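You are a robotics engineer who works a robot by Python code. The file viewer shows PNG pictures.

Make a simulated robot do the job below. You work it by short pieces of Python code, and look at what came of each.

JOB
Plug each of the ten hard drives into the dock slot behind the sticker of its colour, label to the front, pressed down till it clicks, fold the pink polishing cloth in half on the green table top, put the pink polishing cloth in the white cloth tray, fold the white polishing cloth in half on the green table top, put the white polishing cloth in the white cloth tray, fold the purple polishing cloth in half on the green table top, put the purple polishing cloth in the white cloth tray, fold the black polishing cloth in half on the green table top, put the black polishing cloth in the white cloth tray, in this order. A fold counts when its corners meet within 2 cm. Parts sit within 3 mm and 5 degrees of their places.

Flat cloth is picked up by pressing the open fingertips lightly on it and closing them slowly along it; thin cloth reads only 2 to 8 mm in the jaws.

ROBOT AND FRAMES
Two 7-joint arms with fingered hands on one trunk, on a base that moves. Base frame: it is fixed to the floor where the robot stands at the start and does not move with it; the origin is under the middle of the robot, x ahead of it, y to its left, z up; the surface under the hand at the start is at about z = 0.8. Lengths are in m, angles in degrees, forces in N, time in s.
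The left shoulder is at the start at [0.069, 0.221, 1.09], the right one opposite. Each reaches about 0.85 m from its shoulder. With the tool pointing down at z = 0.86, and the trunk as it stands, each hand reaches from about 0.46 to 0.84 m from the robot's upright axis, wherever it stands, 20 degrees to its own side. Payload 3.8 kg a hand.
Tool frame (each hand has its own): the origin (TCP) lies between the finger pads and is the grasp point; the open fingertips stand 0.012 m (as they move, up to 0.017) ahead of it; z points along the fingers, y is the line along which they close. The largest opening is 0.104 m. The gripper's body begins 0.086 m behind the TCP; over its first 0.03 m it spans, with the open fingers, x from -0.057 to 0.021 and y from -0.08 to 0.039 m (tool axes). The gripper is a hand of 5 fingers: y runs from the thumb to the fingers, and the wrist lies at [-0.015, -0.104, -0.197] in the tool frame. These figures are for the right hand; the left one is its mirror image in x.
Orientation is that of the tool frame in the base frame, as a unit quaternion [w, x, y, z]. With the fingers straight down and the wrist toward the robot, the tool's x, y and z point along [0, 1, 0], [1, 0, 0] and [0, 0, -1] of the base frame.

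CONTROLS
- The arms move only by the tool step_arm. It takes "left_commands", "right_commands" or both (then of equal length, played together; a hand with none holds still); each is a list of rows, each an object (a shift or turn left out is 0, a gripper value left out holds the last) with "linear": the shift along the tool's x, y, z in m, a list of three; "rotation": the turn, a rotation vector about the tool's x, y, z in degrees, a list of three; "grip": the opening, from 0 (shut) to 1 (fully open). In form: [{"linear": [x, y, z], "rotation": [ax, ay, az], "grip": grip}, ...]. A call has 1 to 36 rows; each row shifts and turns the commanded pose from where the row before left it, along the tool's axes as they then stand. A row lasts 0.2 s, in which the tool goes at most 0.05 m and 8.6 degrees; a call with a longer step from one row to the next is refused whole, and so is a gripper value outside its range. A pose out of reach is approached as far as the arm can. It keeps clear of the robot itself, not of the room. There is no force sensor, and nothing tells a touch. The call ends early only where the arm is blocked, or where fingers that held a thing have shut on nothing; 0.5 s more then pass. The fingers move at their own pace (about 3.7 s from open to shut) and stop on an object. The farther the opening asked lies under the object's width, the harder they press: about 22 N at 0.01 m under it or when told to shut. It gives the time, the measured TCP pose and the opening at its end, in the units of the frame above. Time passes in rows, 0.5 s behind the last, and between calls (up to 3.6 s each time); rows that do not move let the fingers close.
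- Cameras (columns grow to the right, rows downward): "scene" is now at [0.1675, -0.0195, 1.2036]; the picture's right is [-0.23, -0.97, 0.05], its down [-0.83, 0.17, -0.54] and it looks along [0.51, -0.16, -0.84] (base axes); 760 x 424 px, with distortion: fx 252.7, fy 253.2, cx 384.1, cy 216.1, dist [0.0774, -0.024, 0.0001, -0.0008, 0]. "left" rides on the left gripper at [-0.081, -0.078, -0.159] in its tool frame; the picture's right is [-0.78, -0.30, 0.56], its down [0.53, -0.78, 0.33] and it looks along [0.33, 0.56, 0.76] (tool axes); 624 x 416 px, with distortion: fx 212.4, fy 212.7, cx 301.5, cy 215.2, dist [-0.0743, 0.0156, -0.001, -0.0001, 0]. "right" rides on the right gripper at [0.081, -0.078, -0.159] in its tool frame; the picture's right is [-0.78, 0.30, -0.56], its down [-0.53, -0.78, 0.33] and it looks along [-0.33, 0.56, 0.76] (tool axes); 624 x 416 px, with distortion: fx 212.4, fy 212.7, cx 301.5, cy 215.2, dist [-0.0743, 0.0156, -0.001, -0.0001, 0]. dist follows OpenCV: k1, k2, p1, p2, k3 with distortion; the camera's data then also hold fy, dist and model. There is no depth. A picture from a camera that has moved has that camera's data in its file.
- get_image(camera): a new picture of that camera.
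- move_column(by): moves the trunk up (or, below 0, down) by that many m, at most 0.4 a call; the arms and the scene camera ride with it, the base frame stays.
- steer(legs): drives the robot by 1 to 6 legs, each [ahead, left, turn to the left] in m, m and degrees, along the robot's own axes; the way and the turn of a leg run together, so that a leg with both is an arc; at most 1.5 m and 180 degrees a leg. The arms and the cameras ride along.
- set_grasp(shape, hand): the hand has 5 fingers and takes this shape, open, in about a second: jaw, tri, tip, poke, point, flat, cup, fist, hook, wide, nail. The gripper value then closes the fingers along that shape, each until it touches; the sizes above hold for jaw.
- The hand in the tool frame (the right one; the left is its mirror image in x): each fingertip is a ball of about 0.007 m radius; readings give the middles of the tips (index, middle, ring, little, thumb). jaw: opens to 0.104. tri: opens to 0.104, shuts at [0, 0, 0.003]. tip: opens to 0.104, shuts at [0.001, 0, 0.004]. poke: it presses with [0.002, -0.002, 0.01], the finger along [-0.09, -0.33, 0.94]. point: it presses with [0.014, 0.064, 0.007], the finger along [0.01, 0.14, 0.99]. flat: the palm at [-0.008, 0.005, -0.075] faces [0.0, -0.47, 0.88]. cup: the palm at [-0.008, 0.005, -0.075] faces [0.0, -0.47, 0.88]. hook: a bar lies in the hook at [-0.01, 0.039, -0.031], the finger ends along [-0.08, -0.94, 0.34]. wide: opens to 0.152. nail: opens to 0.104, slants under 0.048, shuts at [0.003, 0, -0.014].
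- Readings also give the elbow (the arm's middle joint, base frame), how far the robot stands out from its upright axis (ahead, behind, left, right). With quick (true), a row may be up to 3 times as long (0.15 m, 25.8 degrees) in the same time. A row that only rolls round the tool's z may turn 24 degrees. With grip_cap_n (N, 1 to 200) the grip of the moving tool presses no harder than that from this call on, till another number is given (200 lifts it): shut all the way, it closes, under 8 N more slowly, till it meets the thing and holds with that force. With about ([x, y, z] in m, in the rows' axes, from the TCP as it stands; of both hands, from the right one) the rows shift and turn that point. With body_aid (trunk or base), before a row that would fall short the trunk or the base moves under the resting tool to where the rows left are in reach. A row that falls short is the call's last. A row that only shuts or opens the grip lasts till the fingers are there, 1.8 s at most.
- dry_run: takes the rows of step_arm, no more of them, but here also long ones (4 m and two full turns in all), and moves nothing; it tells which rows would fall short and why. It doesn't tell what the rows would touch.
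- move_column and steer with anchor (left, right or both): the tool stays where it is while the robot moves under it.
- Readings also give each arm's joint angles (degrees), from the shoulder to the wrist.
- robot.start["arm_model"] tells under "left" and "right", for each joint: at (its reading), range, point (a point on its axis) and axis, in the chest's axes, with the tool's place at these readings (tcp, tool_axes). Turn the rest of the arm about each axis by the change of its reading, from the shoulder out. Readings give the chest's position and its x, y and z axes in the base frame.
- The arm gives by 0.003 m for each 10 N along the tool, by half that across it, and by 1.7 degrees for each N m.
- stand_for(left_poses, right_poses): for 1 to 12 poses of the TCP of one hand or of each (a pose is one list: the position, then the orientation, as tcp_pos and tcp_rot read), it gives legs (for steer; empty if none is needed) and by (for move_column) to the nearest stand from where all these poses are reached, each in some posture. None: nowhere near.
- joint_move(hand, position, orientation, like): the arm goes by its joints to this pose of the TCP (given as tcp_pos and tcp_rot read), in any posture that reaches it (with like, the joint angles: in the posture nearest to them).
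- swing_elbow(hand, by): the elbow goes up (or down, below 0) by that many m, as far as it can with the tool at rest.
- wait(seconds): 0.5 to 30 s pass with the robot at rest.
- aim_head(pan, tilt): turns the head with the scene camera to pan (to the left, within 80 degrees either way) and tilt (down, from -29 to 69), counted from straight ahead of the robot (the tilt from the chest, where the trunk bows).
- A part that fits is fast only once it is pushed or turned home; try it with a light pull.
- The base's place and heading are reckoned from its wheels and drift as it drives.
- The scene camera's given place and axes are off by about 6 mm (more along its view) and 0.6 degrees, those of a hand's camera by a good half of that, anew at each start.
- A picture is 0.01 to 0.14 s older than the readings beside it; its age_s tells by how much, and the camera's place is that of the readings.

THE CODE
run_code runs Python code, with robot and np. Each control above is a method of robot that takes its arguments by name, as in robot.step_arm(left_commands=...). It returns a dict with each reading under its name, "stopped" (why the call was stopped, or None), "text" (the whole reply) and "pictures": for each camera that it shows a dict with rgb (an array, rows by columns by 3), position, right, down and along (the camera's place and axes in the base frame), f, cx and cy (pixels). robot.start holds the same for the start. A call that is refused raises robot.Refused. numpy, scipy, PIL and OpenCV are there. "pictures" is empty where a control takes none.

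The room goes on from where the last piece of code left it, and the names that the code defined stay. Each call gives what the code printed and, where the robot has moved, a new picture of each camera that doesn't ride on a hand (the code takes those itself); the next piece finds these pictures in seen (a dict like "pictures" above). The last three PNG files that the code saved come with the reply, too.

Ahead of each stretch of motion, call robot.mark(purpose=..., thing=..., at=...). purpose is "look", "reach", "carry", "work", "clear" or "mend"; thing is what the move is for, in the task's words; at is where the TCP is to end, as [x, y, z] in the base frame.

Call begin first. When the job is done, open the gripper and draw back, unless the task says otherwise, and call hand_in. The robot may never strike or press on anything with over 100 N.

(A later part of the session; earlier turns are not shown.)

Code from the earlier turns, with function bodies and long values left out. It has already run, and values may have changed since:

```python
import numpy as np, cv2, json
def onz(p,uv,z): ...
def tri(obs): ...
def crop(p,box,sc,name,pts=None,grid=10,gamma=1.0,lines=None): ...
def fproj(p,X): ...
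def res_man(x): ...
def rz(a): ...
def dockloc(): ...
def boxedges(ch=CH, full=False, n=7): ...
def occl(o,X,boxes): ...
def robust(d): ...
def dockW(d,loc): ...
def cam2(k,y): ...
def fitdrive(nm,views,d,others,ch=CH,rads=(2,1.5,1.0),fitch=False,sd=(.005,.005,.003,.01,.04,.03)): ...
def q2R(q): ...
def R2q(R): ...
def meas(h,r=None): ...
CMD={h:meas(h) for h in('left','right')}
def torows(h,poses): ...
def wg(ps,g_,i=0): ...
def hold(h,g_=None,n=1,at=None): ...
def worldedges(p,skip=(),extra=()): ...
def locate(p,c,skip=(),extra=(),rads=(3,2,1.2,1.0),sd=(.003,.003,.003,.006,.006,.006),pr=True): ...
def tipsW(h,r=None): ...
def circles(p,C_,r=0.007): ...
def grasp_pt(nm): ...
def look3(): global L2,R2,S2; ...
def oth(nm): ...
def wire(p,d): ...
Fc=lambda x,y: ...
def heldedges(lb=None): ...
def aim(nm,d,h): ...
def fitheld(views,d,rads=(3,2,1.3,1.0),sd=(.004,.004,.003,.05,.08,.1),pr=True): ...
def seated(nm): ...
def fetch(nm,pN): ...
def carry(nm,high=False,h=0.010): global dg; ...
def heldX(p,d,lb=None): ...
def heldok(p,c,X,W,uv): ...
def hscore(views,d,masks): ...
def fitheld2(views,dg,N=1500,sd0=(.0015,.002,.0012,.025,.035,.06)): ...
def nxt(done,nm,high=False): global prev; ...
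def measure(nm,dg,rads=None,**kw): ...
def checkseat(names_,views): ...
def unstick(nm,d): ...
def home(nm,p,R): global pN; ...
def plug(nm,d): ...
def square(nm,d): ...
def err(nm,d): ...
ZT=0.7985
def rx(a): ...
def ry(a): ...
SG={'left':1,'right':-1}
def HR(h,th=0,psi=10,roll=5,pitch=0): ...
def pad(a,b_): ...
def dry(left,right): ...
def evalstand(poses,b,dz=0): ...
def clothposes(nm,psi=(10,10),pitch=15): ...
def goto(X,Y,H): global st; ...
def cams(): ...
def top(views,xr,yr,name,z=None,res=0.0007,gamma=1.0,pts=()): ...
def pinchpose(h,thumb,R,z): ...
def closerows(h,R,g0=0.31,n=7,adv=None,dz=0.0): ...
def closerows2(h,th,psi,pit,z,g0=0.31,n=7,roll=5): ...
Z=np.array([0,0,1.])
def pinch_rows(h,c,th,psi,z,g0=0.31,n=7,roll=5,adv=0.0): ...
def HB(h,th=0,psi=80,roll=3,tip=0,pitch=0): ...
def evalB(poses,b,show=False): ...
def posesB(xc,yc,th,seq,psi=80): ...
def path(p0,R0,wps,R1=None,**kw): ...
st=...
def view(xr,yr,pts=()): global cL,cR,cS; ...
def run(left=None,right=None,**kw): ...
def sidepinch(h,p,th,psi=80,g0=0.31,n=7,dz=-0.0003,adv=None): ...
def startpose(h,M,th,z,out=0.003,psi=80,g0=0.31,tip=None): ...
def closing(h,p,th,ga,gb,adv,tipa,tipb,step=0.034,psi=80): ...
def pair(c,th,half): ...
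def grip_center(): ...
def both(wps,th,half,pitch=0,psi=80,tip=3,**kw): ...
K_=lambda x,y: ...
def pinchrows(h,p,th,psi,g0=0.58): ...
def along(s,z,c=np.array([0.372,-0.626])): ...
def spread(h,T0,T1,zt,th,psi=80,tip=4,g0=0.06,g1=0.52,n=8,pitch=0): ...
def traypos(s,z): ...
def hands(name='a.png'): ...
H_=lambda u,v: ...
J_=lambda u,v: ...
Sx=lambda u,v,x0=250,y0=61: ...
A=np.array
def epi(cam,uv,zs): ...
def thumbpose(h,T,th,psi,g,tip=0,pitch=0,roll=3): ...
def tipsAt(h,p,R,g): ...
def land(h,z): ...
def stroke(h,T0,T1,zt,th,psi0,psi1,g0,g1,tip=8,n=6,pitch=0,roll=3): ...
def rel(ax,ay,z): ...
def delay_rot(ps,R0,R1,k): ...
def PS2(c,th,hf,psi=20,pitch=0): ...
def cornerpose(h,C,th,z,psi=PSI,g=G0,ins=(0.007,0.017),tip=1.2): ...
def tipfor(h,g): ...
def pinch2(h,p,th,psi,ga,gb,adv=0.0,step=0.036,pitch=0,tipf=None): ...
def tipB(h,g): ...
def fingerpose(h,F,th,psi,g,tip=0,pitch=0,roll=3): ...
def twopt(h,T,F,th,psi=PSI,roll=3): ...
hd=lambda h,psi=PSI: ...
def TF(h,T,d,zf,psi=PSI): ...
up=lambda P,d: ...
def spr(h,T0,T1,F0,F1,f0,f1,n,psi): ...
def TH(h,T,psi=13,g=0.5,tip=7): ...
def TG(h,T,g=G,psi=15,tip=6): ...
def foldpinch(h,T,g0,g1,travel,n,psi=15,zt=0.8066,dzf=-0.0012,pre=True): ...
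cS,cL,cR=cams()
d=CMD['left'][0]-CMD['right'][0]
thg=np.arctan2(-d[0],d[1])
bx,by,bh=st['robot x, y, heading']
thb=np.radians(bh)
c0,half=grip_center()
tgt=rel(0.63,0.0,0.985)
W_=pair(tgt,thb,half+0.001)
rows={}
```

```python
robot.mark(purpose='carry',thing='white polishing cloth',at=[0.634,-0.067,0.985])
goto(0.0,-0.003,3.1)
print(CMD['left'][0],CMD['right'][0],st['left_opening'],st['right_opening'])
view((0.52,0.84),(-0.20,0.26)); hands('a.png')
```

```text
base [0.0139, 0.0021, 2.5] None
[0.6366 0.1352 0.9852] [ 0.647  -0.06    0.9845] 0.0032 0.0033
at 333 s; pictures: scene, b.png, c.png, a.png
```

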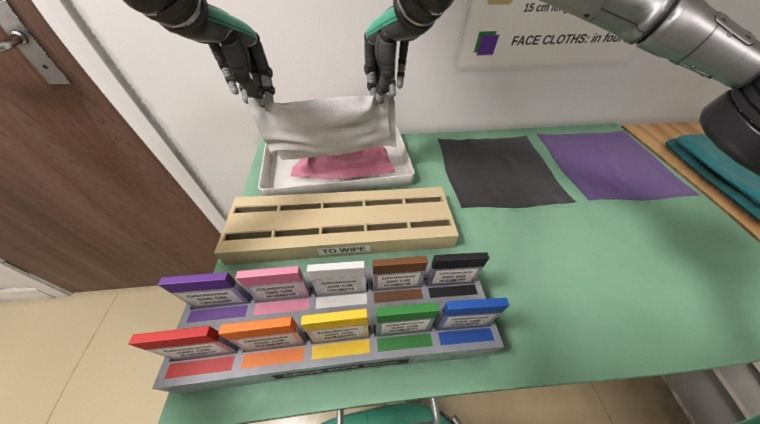

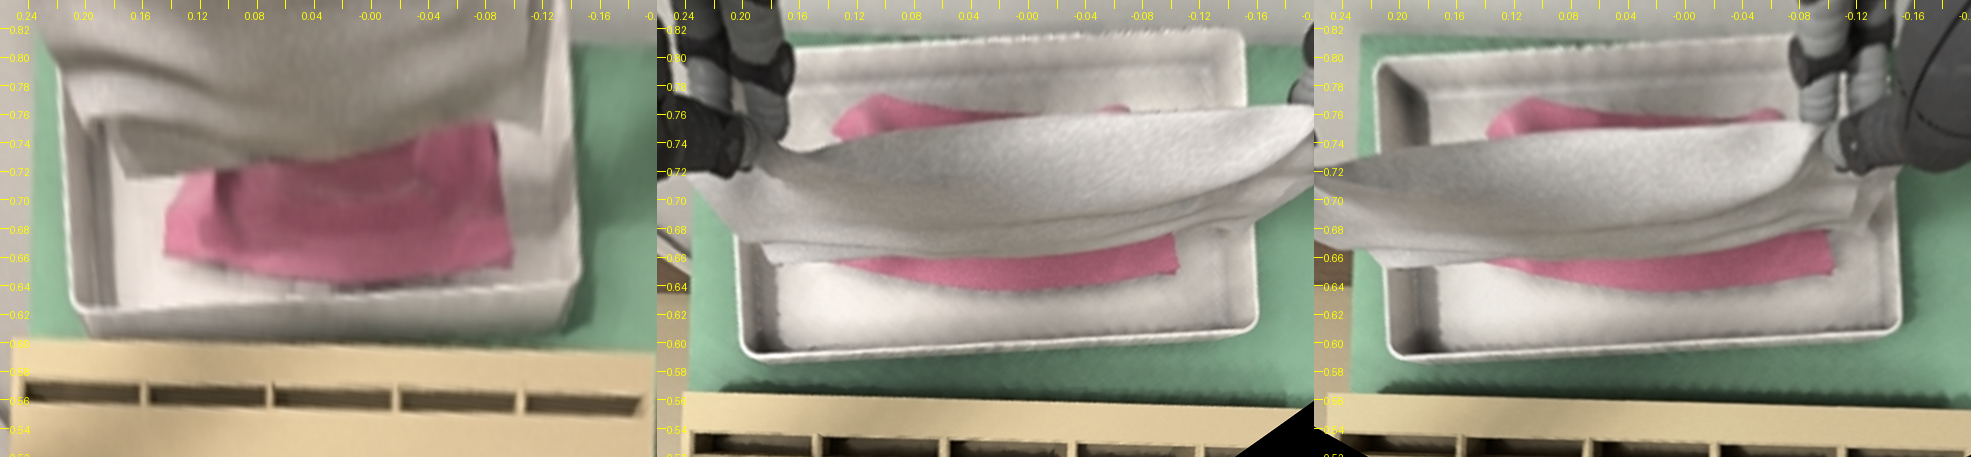

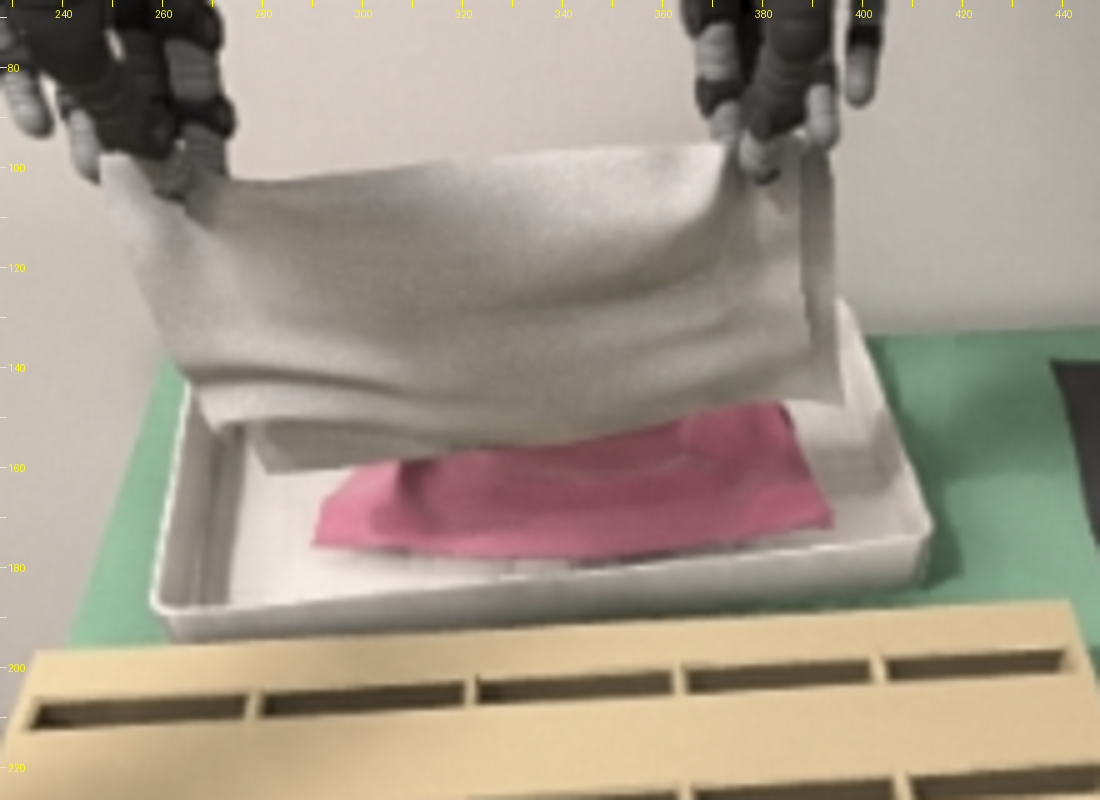

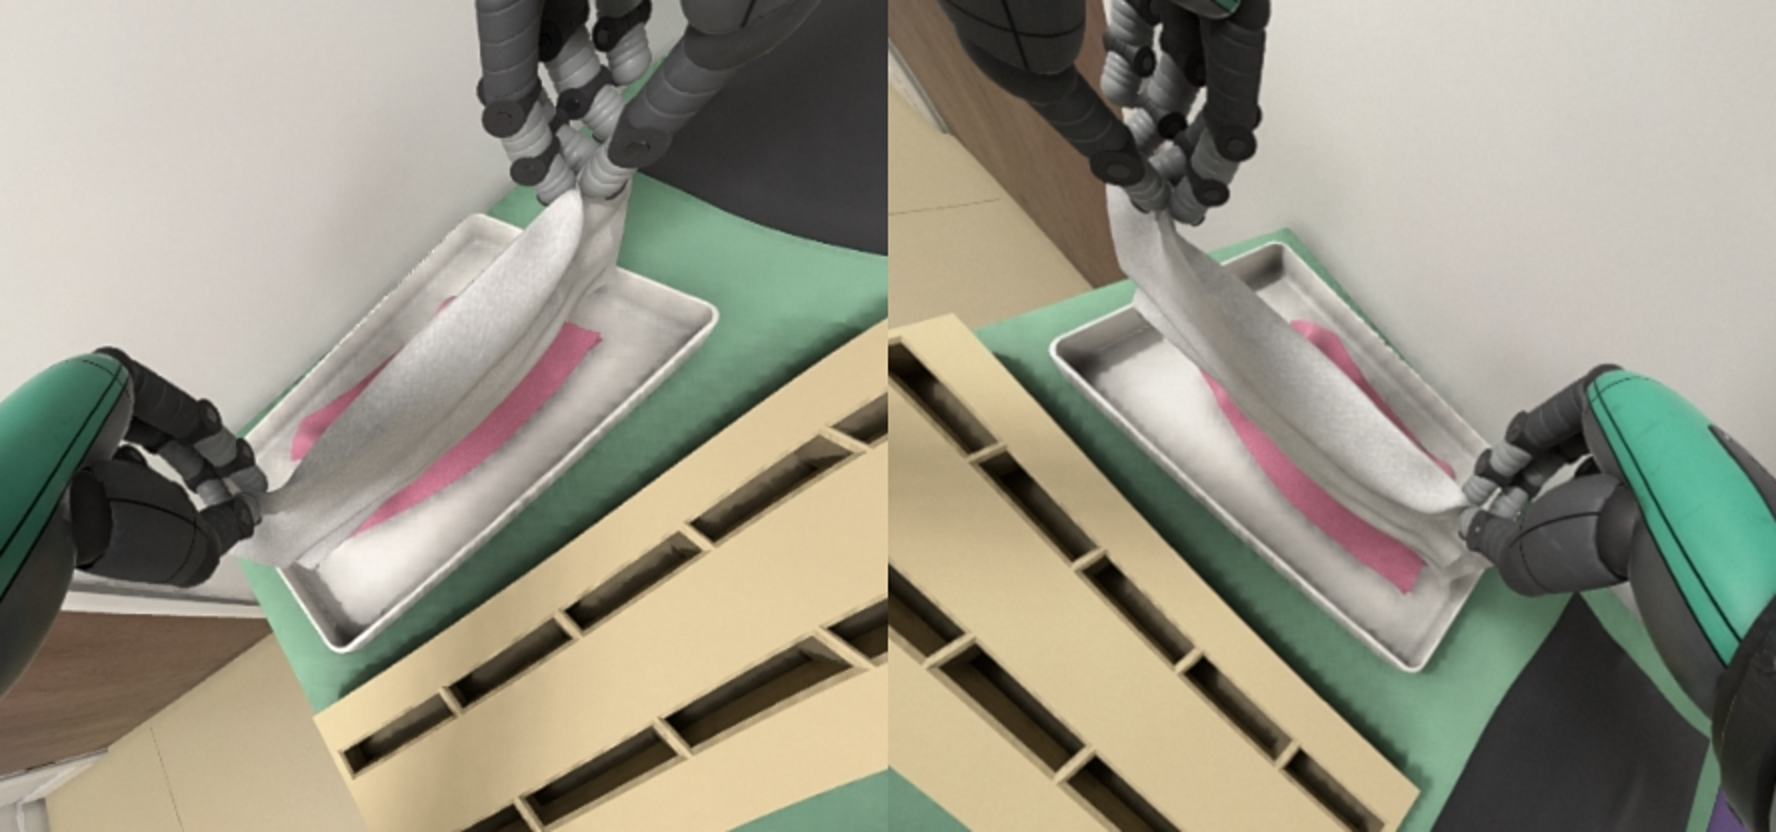

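```python
for n,(a,b) in {'FL':((341,652),(1052,347)),'FR':((717,316),(1414,670))}.items():
    print(n,tri([(cL,H_(*a)),(cR,J_(*b))]))
print('BR',onz(cL,H_(474,213),0.832),'BL',onz(cR,J_(1281,241),0.832))
C_=lambda u,v,x0=226,y0=66:np.array([u/5+x0-0.5,v/5+y0-0.5])
c=fproj(cS,np.array([[0.68,0.03,ZT+0.03]]))[0].astype(int);print(c)
x0,y0=c[0]-110,c[1]-90
print('cloth BL',tri([(cS,C_(268,473,x0,y0)),(cL,H_(316,568)),(cR,J_(1136,316))]))
print('cloth BR',tri([(cS,C_(843,405,x0,y0)),(cL,H_(612,279)),(cR,J_(1444,582))]))
print('pink FR',tri([(cS,C_(834,525,x0,y0)),(cL,H_(600,336)),(cR,J_(1412,592))]))
```

```text
FL (array([0.58779531, 0.18620154, 0.82695122]), [array([-0.4, -0.6]), array([-0.7,  0.4])])
FR (array([ 0.60535681, -0.13788571,  0.82476999]), [array([-0.6, -0.3]), array([-0.3,  0.4])])
BR [ 0.79141501 -0.1268069   0.832     ] BL [0.7749189  0.19384828 0.832     ]
[338 157]
cloth BL (array([0.6286248 , 0.15066397, 0.87119158]), [array([-5.1, -1.4]), array([ 3.6, -1.2]), array([3.5, 3.2])])
cloth BR (array([ 0.65065059, -0.09980437,  0.87116154]), [array([ 0.7, -0.2]), array([-0.8, -0.5]), array([-1.4, -0.1])])
pink FR (array([ 0.65029389, -0.10169547,  0.80405888]), [array([ 1.4, -0.4]), array([-0.7, -0.4]), array([-2.1, -0.8])])
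at 333 s; pictures: none, as the robot has not moved
```

```python
TC=np.array([0.690,0.029]);tht=0.053
def traypos(s,z,dy=0.0):
    q=TC+rz(tht)[:2,0]*s+rz(tht)[:2,1]*dy;return [q[0],q[1],z]
c0,half=grip_center();print(c0,half)
wps=[traypos(-0.072,0.940,0.002),traypos(-0.060,0.914,0.002),traypos(-0.030,0.887,0.002),traypos(0.008,0.855,0.002),traypos(0.030,0.838,0.002)]
o=both(wps,tht,half,psi=15,tip=0,v=0.09)
print(len(o['left']))
robot.mark(purpose='carry',thing='white polishing cloth',at=[float(v) for v in o['right'][-1][0]])
if dry(o['left'],o['right']):
    r=run(o['left'],o['right'])
    view((0.52,0.84),(-0.20,0.26)); hands('a.png')
```

```text
[0.6418  0.0376  0.98485] 0.09773905309547458
12
every row is in reach
left t 336.3 at [0.7142 0.1306 0.8378] meas-cmd mm [-0.5  0.4 -0.2] deg [-0.   0.1 -0.1] open 0.0032 q [96.7, 27.0, -90.7, 66.0, 71.2, -51.0, 31.5]
right t 336.3 at [ 0.7248 -0.0636  0.8385] meas-cmd mm [-0.2  1.4  0.5] deg [0.  0.1 0. ] open 0.0033 q [93.8, 27.9, -85.6, 65.9, 69.3, -52.8, 28.5]
at 336 s; pictures: scene, b.png, c.png, a.png
```

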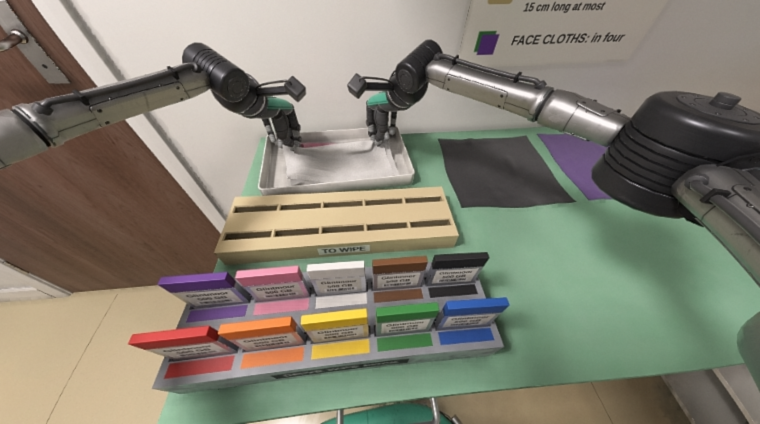

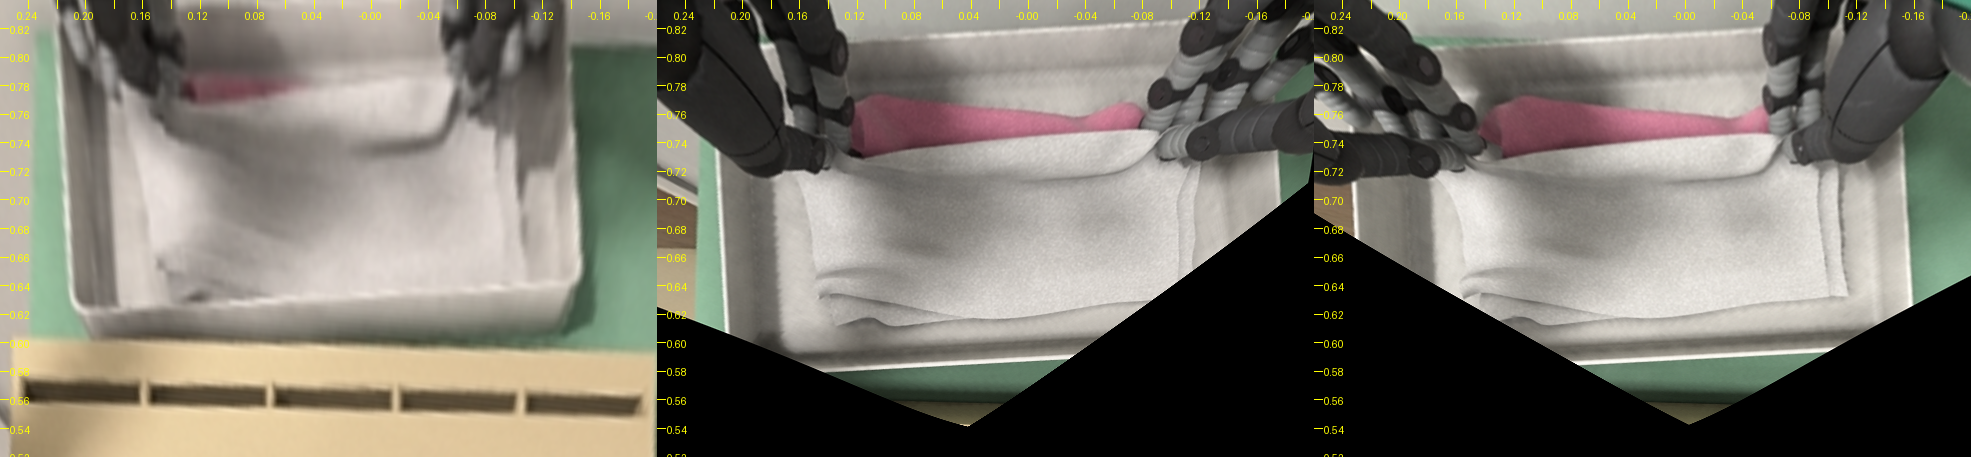

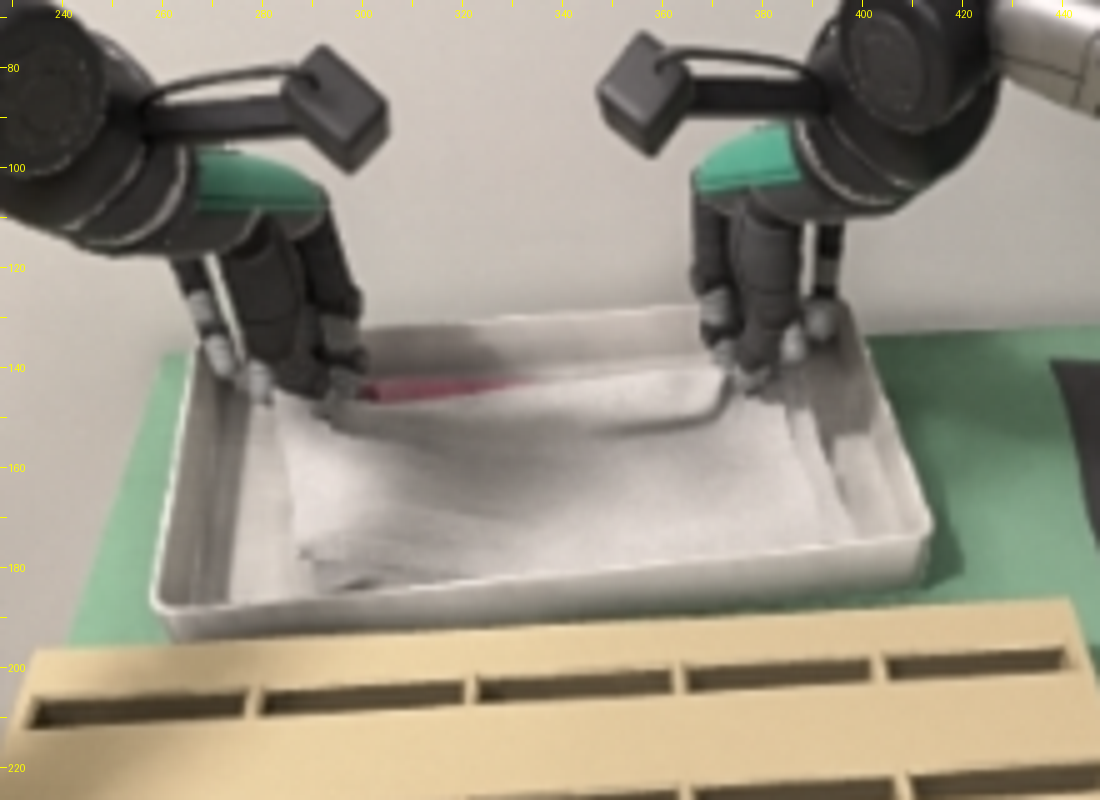

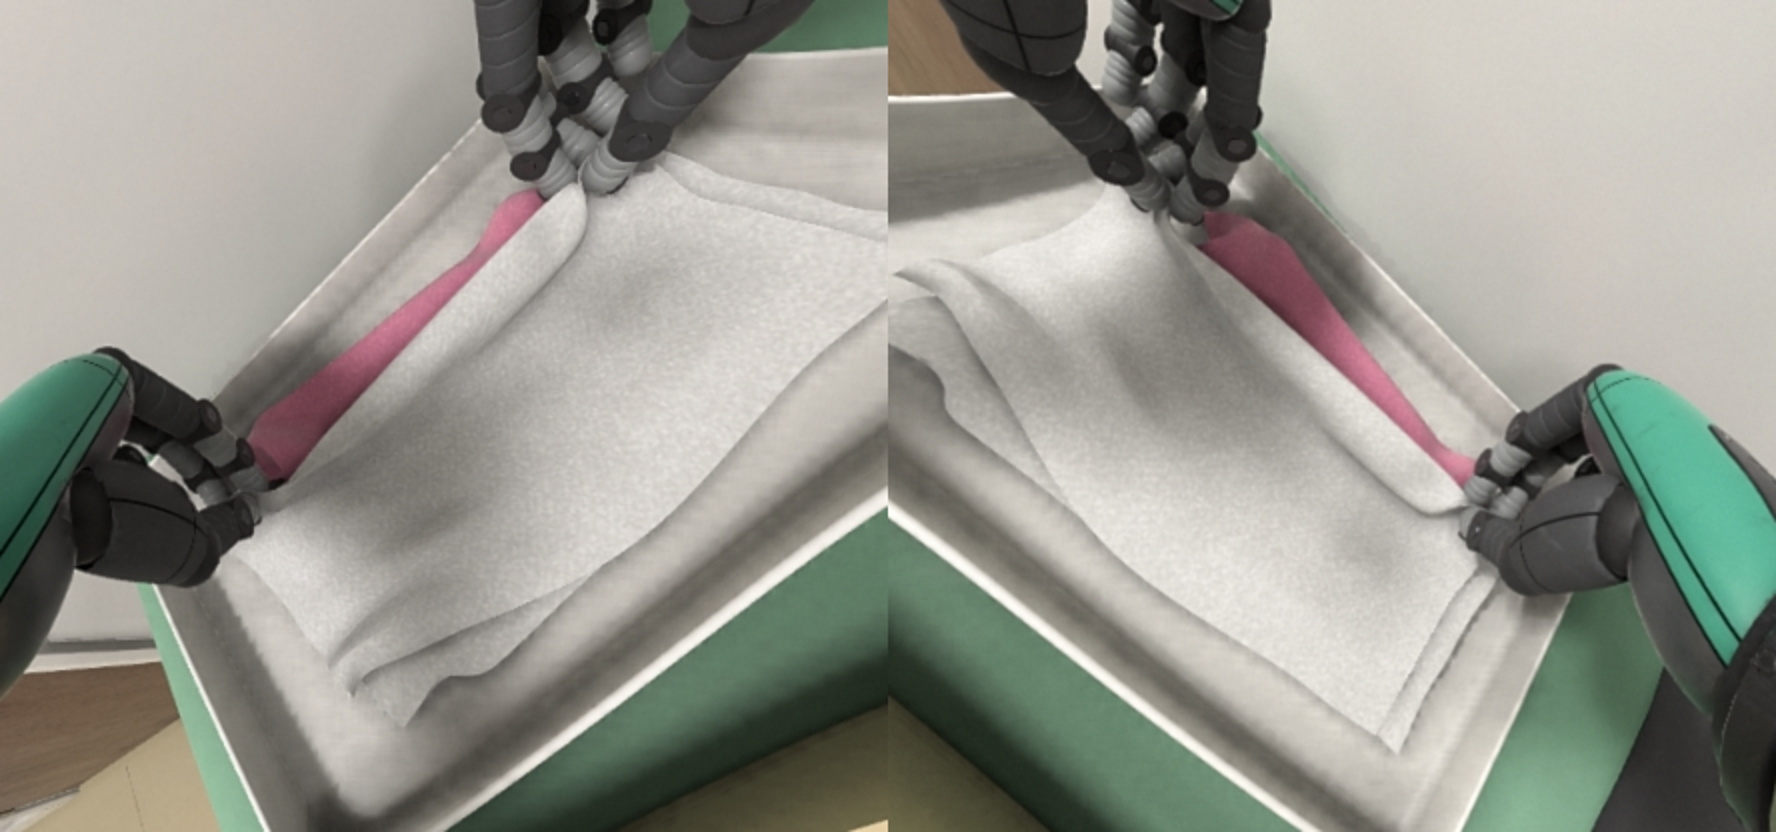

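```python
crop(cL,(320,280,490,390),8,'a.png',gamma=2.0)
crop(cR,(0,110,110,270),7,'b.png',gamma=2.0)
crop(cS,(270,155,340,195),16,'c.png',gamma=2.0)
```

```text
at 336 s; pictures: a.png, b.png, c.png
```

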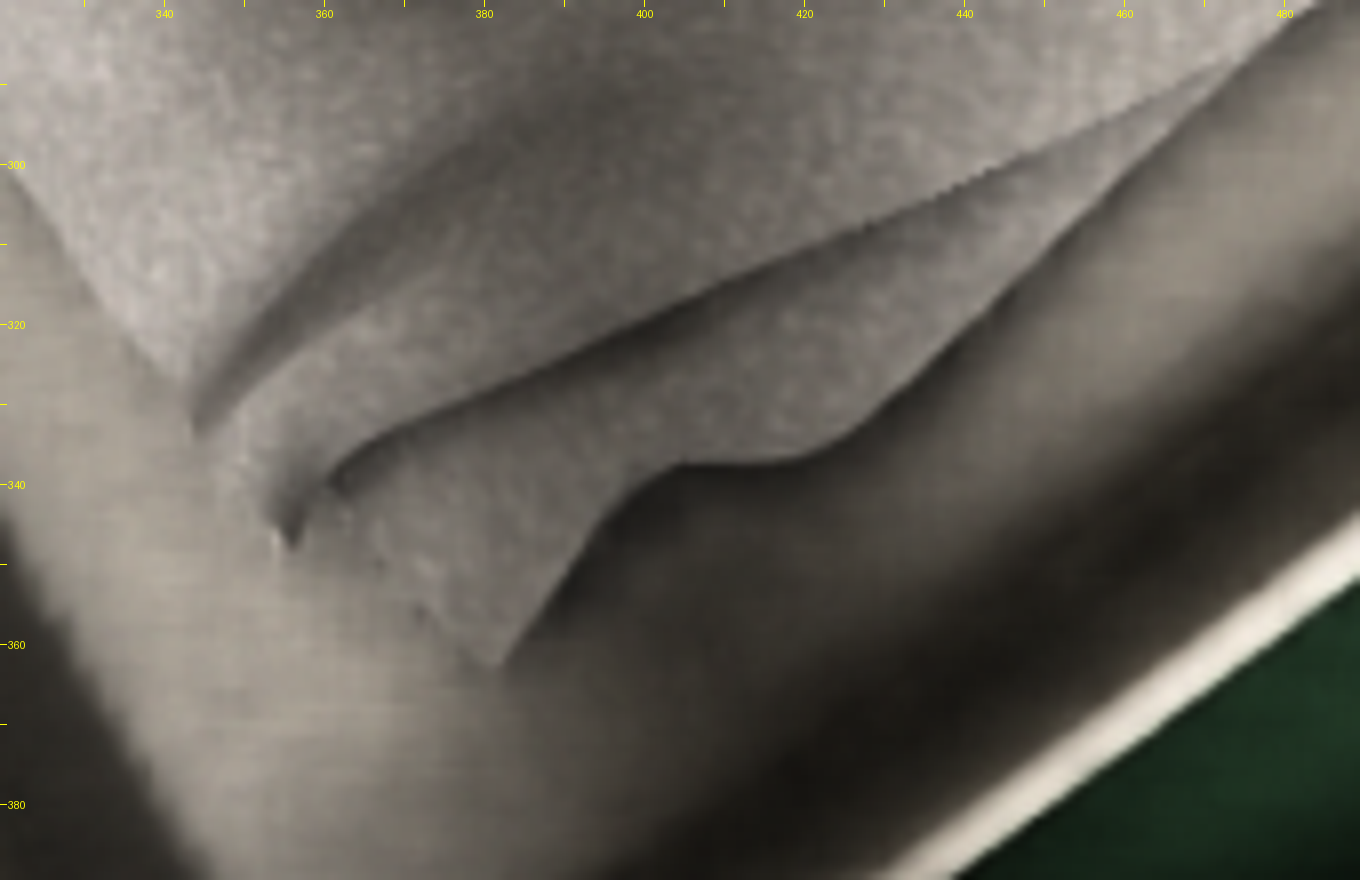

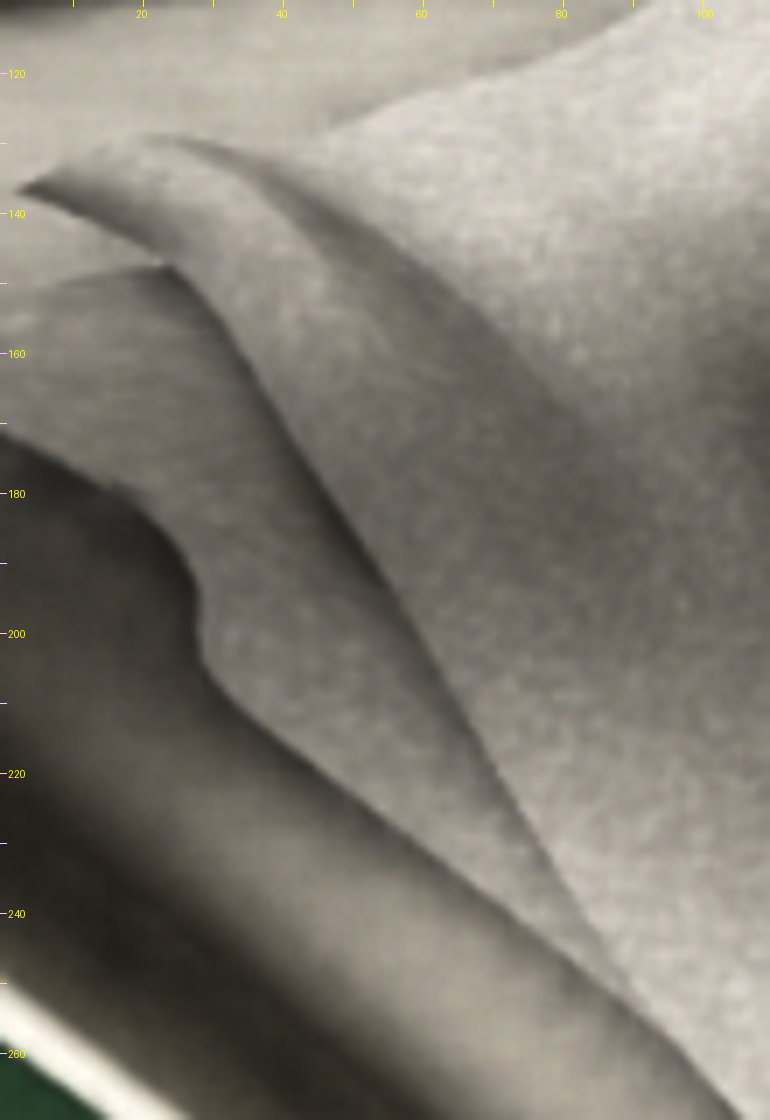

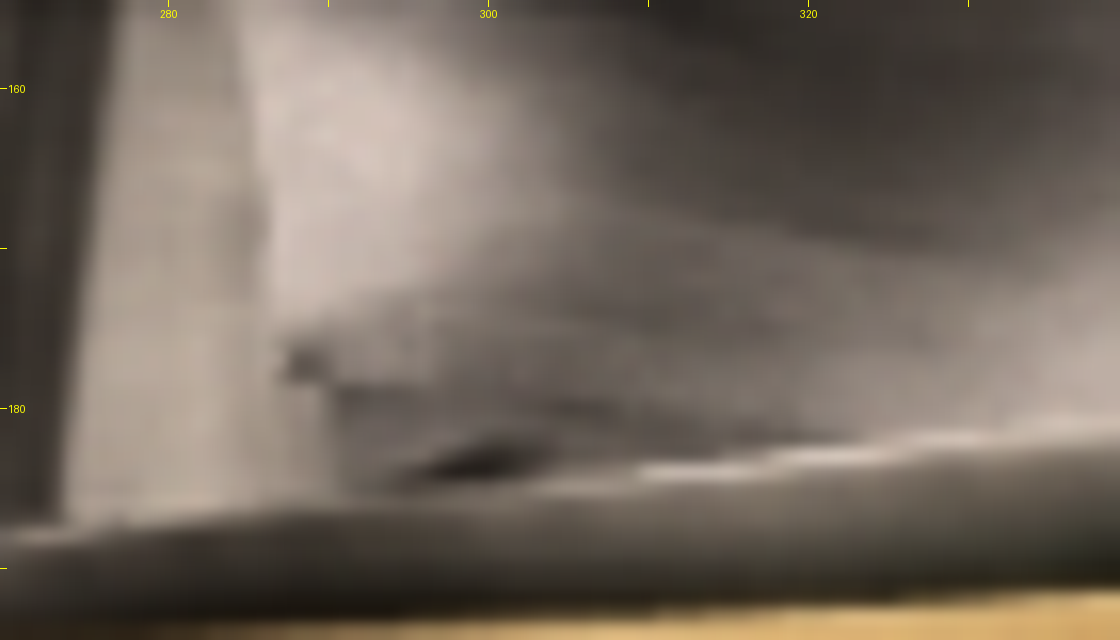

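```python
c0,half=grip_center()
seq=[(0.036,0.831,0.0),(0.040,0.826,0.0),(0.041,0.826,0.06),(0.043,0.826,0.12),(0.045,0.827,0.18),(0.047,0.832,0.22),(0.048,0.846,0.22),(0.044,0.866,0.25),(0.030,0.885,0.30)]
o={h:[] for h in SG}
for s,z,g in seq:
    P=pair(traypos(s,z,0.002),tht,half)
    for h in SG:o[h].append((P[h],HB(h,tht,15,tip=0),g))
robot.mark(purpose='carry',thing='white polishing cloth',at=[float(v) for v in o['right'][1][0]])
r=run(o['left'][:2],o['right'][:2])
robot.mark(purpose='clear',thing='white polishing cloth',at=[float(v) for v in o['right'][-1][0]])
r=run(o['left'][2:],o['right'][2:])
view((0.56,0.84),(-0.18,0.24)); hands('a.png')
```

```text
left t 337.3 at [0.7245 0.1304 0.8263] meas-cmd mm [-0.2 -0.3  0.3] deg [-0.   0.1 -0.1] open 0.0032 q [96.2, 24.5, -92.1, 61.2, 73.2, -48.8, 29.2]
right t 337.3 at [ 0.7352 -0.064   0.8264] meas-cmd mm [0.2 0.5 0.4] deg [0.  0.1 0. ] open 0.0033 q [92.6, 25.4, -85.2, 60.9, 70.0, -51.1, 25.8]
left t 339.9 at [0.7144 0.1308 0.8855] meas-cmd mm [-0.3  0.6  0.5] deg [ 0.1  0.  -0.1] open 0.0317 q [100.9, 27.5, -89.6, 67.1, 74.0, -55.3, 30.5]
right t 339.9 at [ 0.7252 -0.0638  0.8866] meas-cmd mm [0.2 1.2 1.6] deg [0.1 0.  0. ] open 0.0297 q [98.2, 28.3, -84.7, 66.7, 72.1, -57.1, 27.7]
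at 340 s; pictures: scene, b.png, c.png, a.png
```

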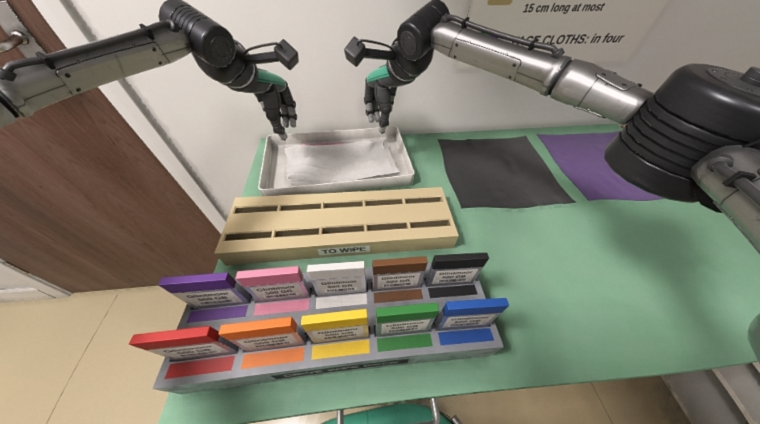

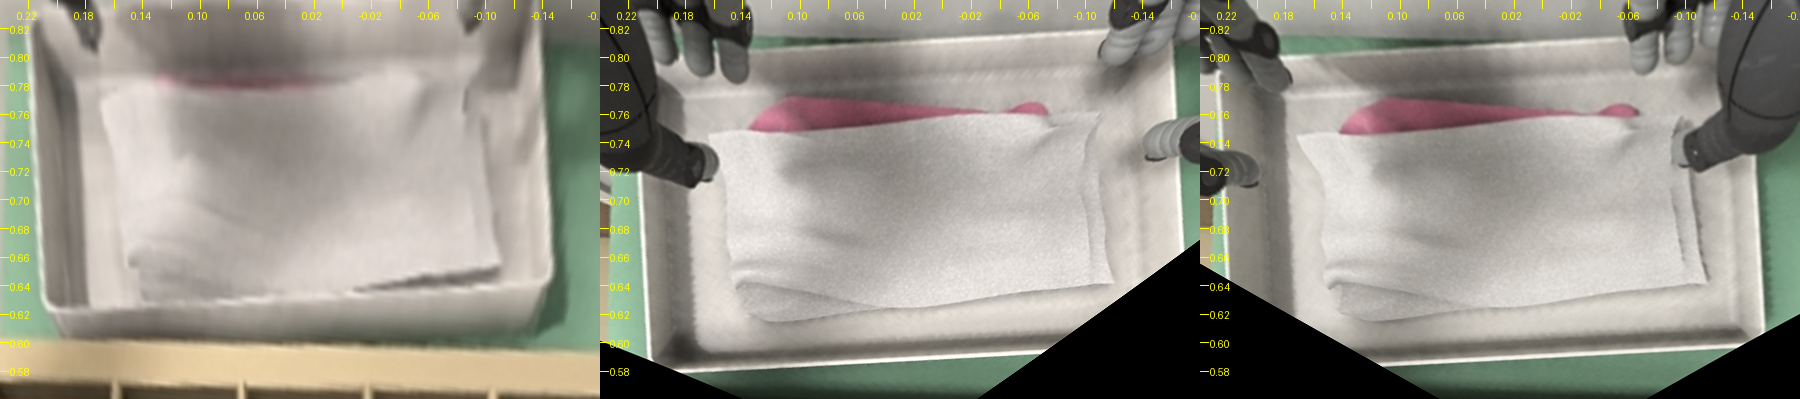

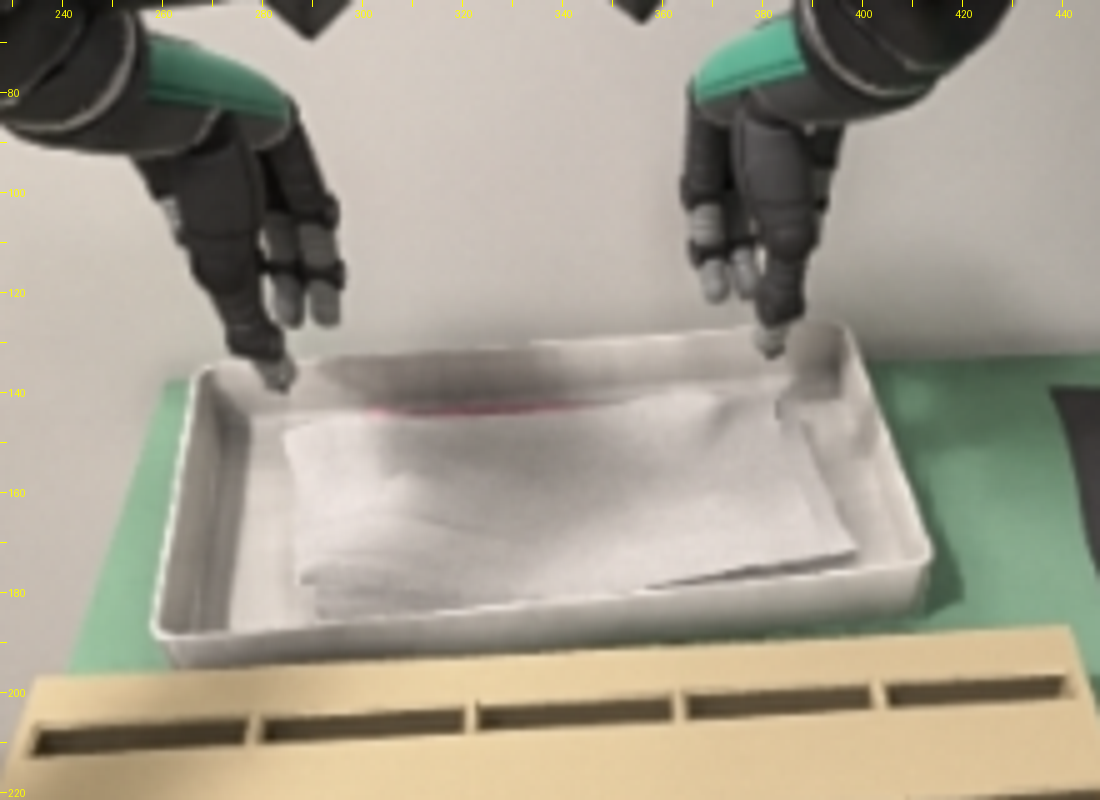

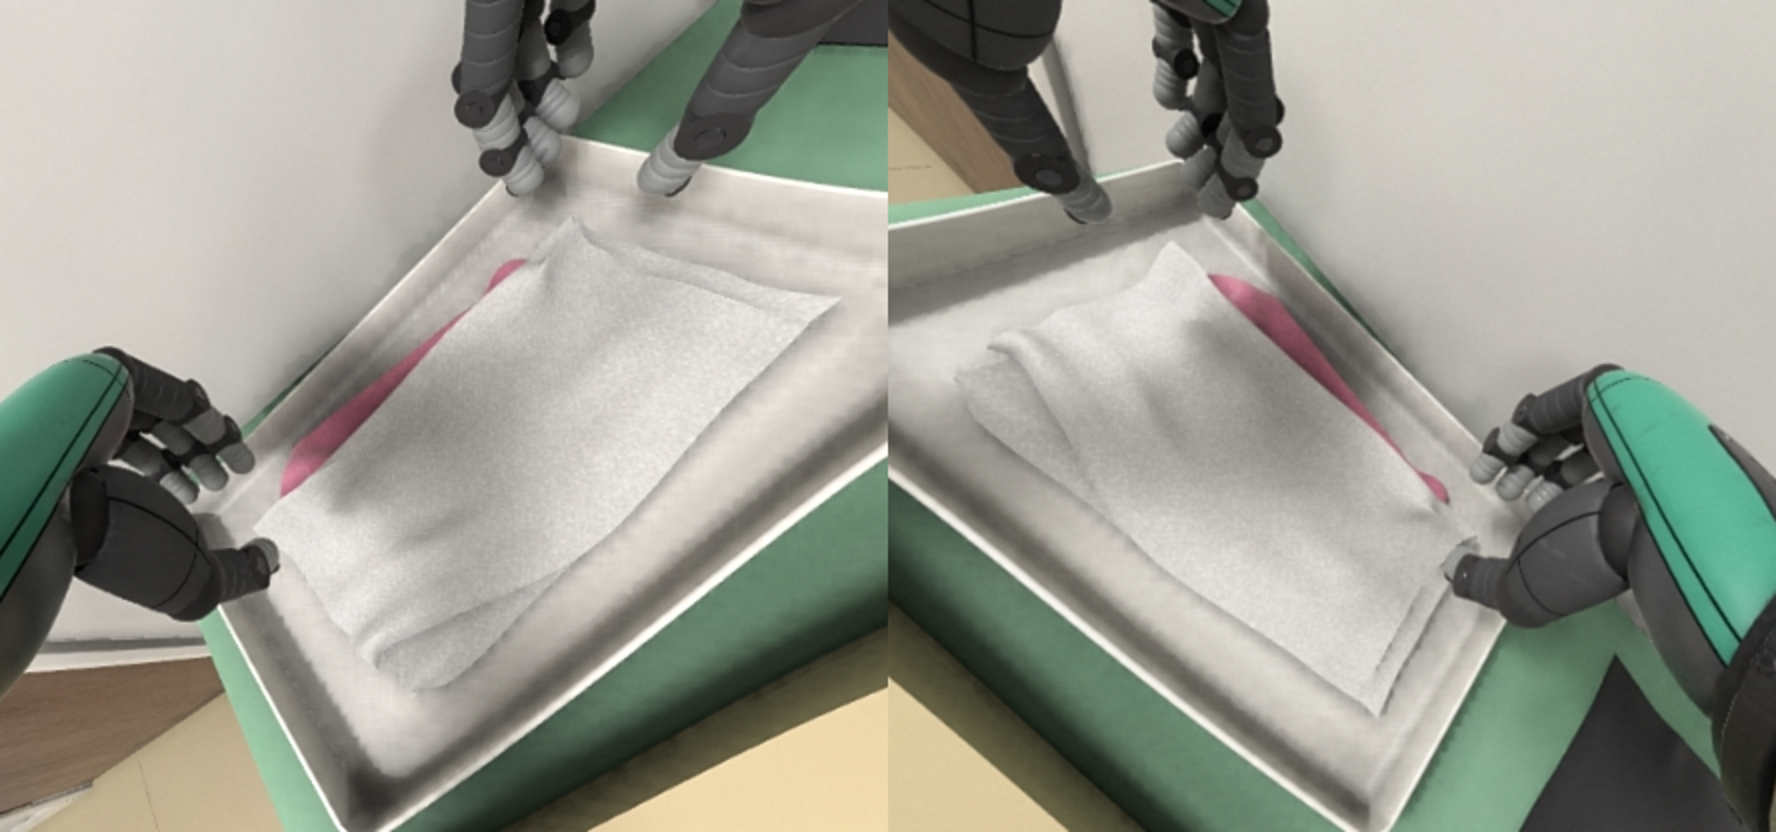

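```python
crop(cL,(340,290,440,360),12,'a.png',gamma=2.0)
crop(cR,(20,150,110,240),11,'b.png',gamma=2.0)
crop(cS,(275,160,325,192),22,'c.png',gamma=2.0)
```

```text
at 340 s; pictures: a.png, b.png, c.png
```

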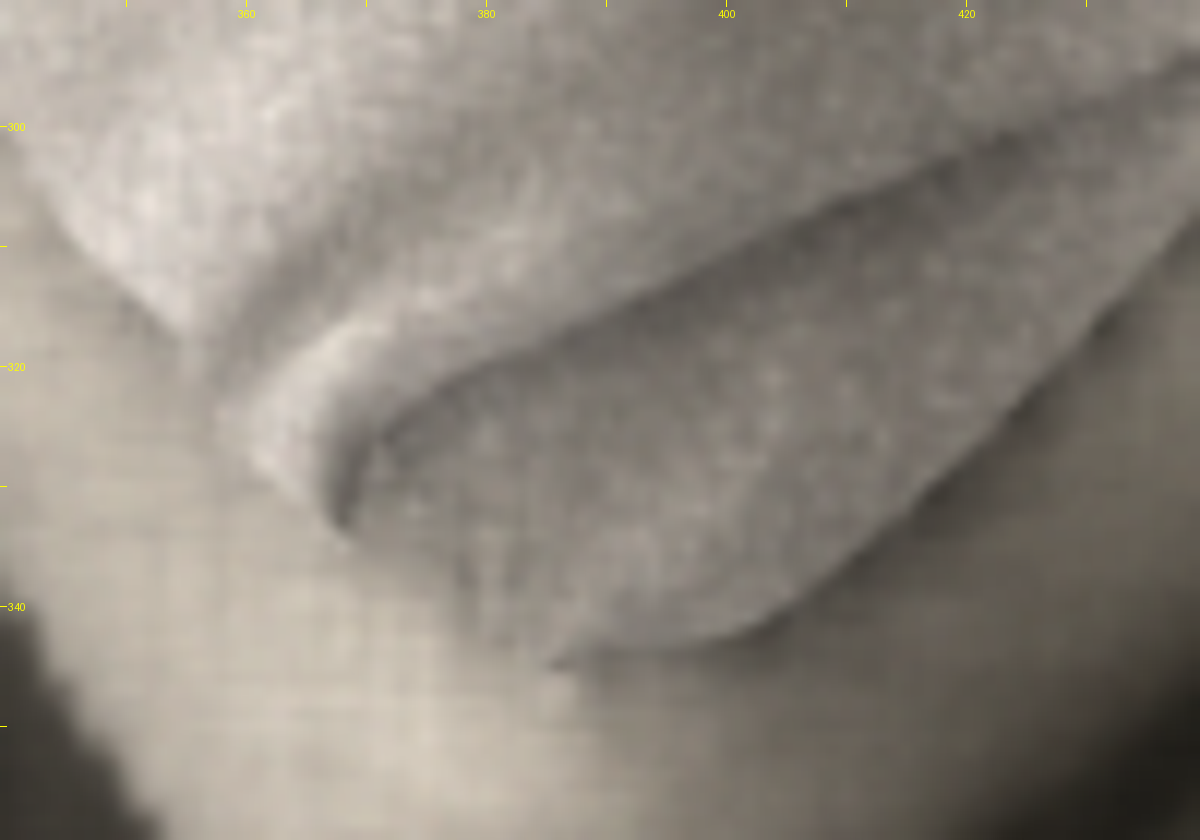

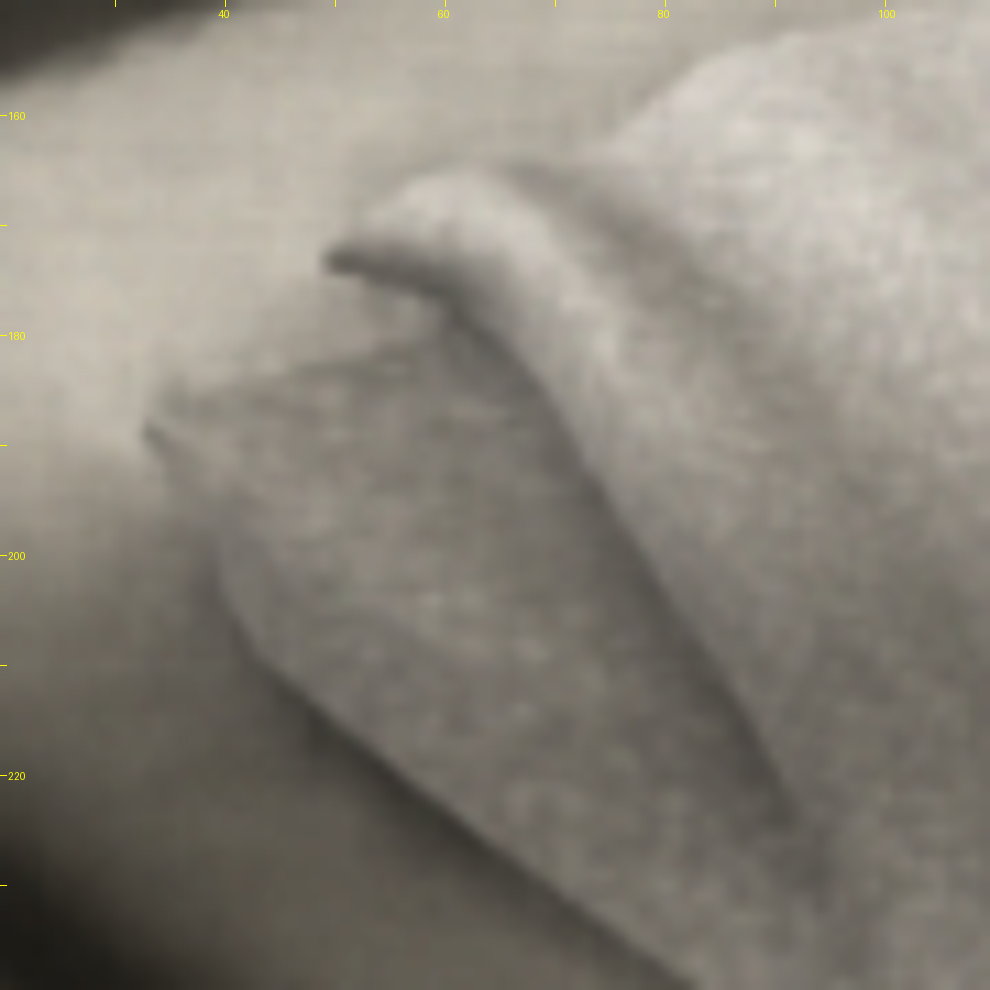

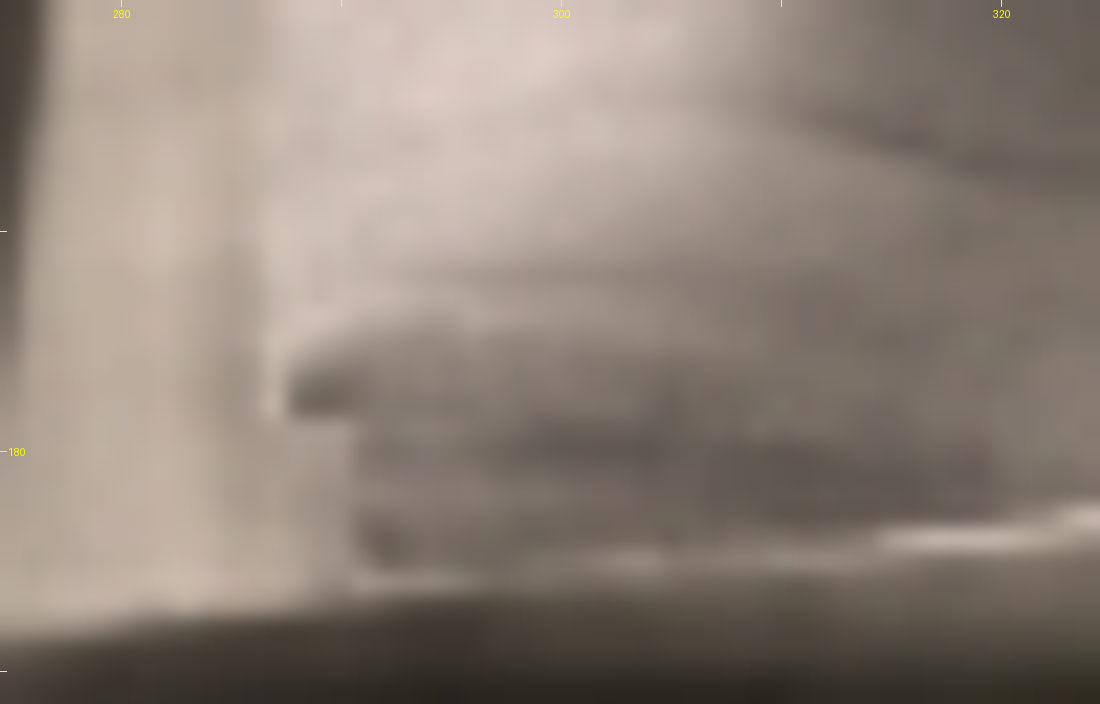

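```python
a=tri([(cL,A([368,334])),(cR,A([49,173])),(cS,A([287,178]))]);b=tri([(cL,A([385.5,345])),(cR,A([33,188.5])),(cS,A([291,186]))])
print(a,b,np.linalg.norm(a[0]-b[0]))
print('ridge',tri([(cL,A([368,318])),(cR,A([63,169]))]))
print('right corners',tri([(cL,H_(840,299)),(cR,J_(1379,716))]),tri([(cL,H_(817,312)),(cR,J_(1372,700))]))
print(st['left_fingertips'])
```

```text
(array([0.63674342, 0.14251096, 0.81366748]), [array([-1.6,  0.5]), array([-1.8, -1.6]), array([1.5, 0.5])]) (array([0.62048864, 0.13636878, 0.80609544]), [array([-1.6,  1.1]), array([0.3, 0.9]), array([ 0.6, -0.1])]) 0.018954685621830995
ridge (array([0.64541672, 0.12712043, 0.83212573]), [array([0.1, 0.2]), array([ 0.2, -0.1])])
right corners (array([ 0.64128938, -0.11207994,  0.80871505]), [array([-0.9, -0.3]), array([-0.3,  0.5])]) (array([ 0.64345517, -0.10388288,  0.80885383]), [array([-2.5, -0.9]), array([-1. ,  1.5])])
[[-0.0064, 0.0228, 0.0037], [0.0115, 0.0237, 0.0042], [0.0281, 0.023, -0.0005], [0.0434, 0.0243, -0.0115], [0.0002, -0.0227, 0.0028]]
at 340 s; pictures: none, as the robot has not moved
```

```python
p,R=meas('left')
for n,(a,b) in {'tip':((262,556),(1093,203)),'j1':((225,575),(1048,170)),'j2':((165,555),(985,75))}.items():
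    X,e=tri([(cL,H_(*a)),(cR,J_(*b))]);print(n,X.round(4),(R.T@(X-p)).round(4),e)
print(tipsW('left').round(4))
```

```text
tip [0.6926 0.1376 0.8793] [ 0.0024 -0.0227  0.0061] [array([-0.8, -0.8]), array([-1. ,  0.7])]
j1 [0.6904 0.1534 0.8845] [ 0.0171 -0.0282  0.0001] [array([2.5, 2.2]), array([ 2.6, -2.6])]
j2 [0.6828 0.1418 0.9331] [ 0.0017 -0.0332 -0.0478] [array([9.3, 5.6]), array([  5.3, -11.2])]
[[0.7353 0.1196 0.8821]
 [0.7399 0.1368 0.8807]
 [0.7428 0.1534 0.8846]
 [0.7474 0.1687 0.8948]
 [0.6922 0.1356 0.8827]]
at 340 s; pictures: none, as the robot has not moved
```

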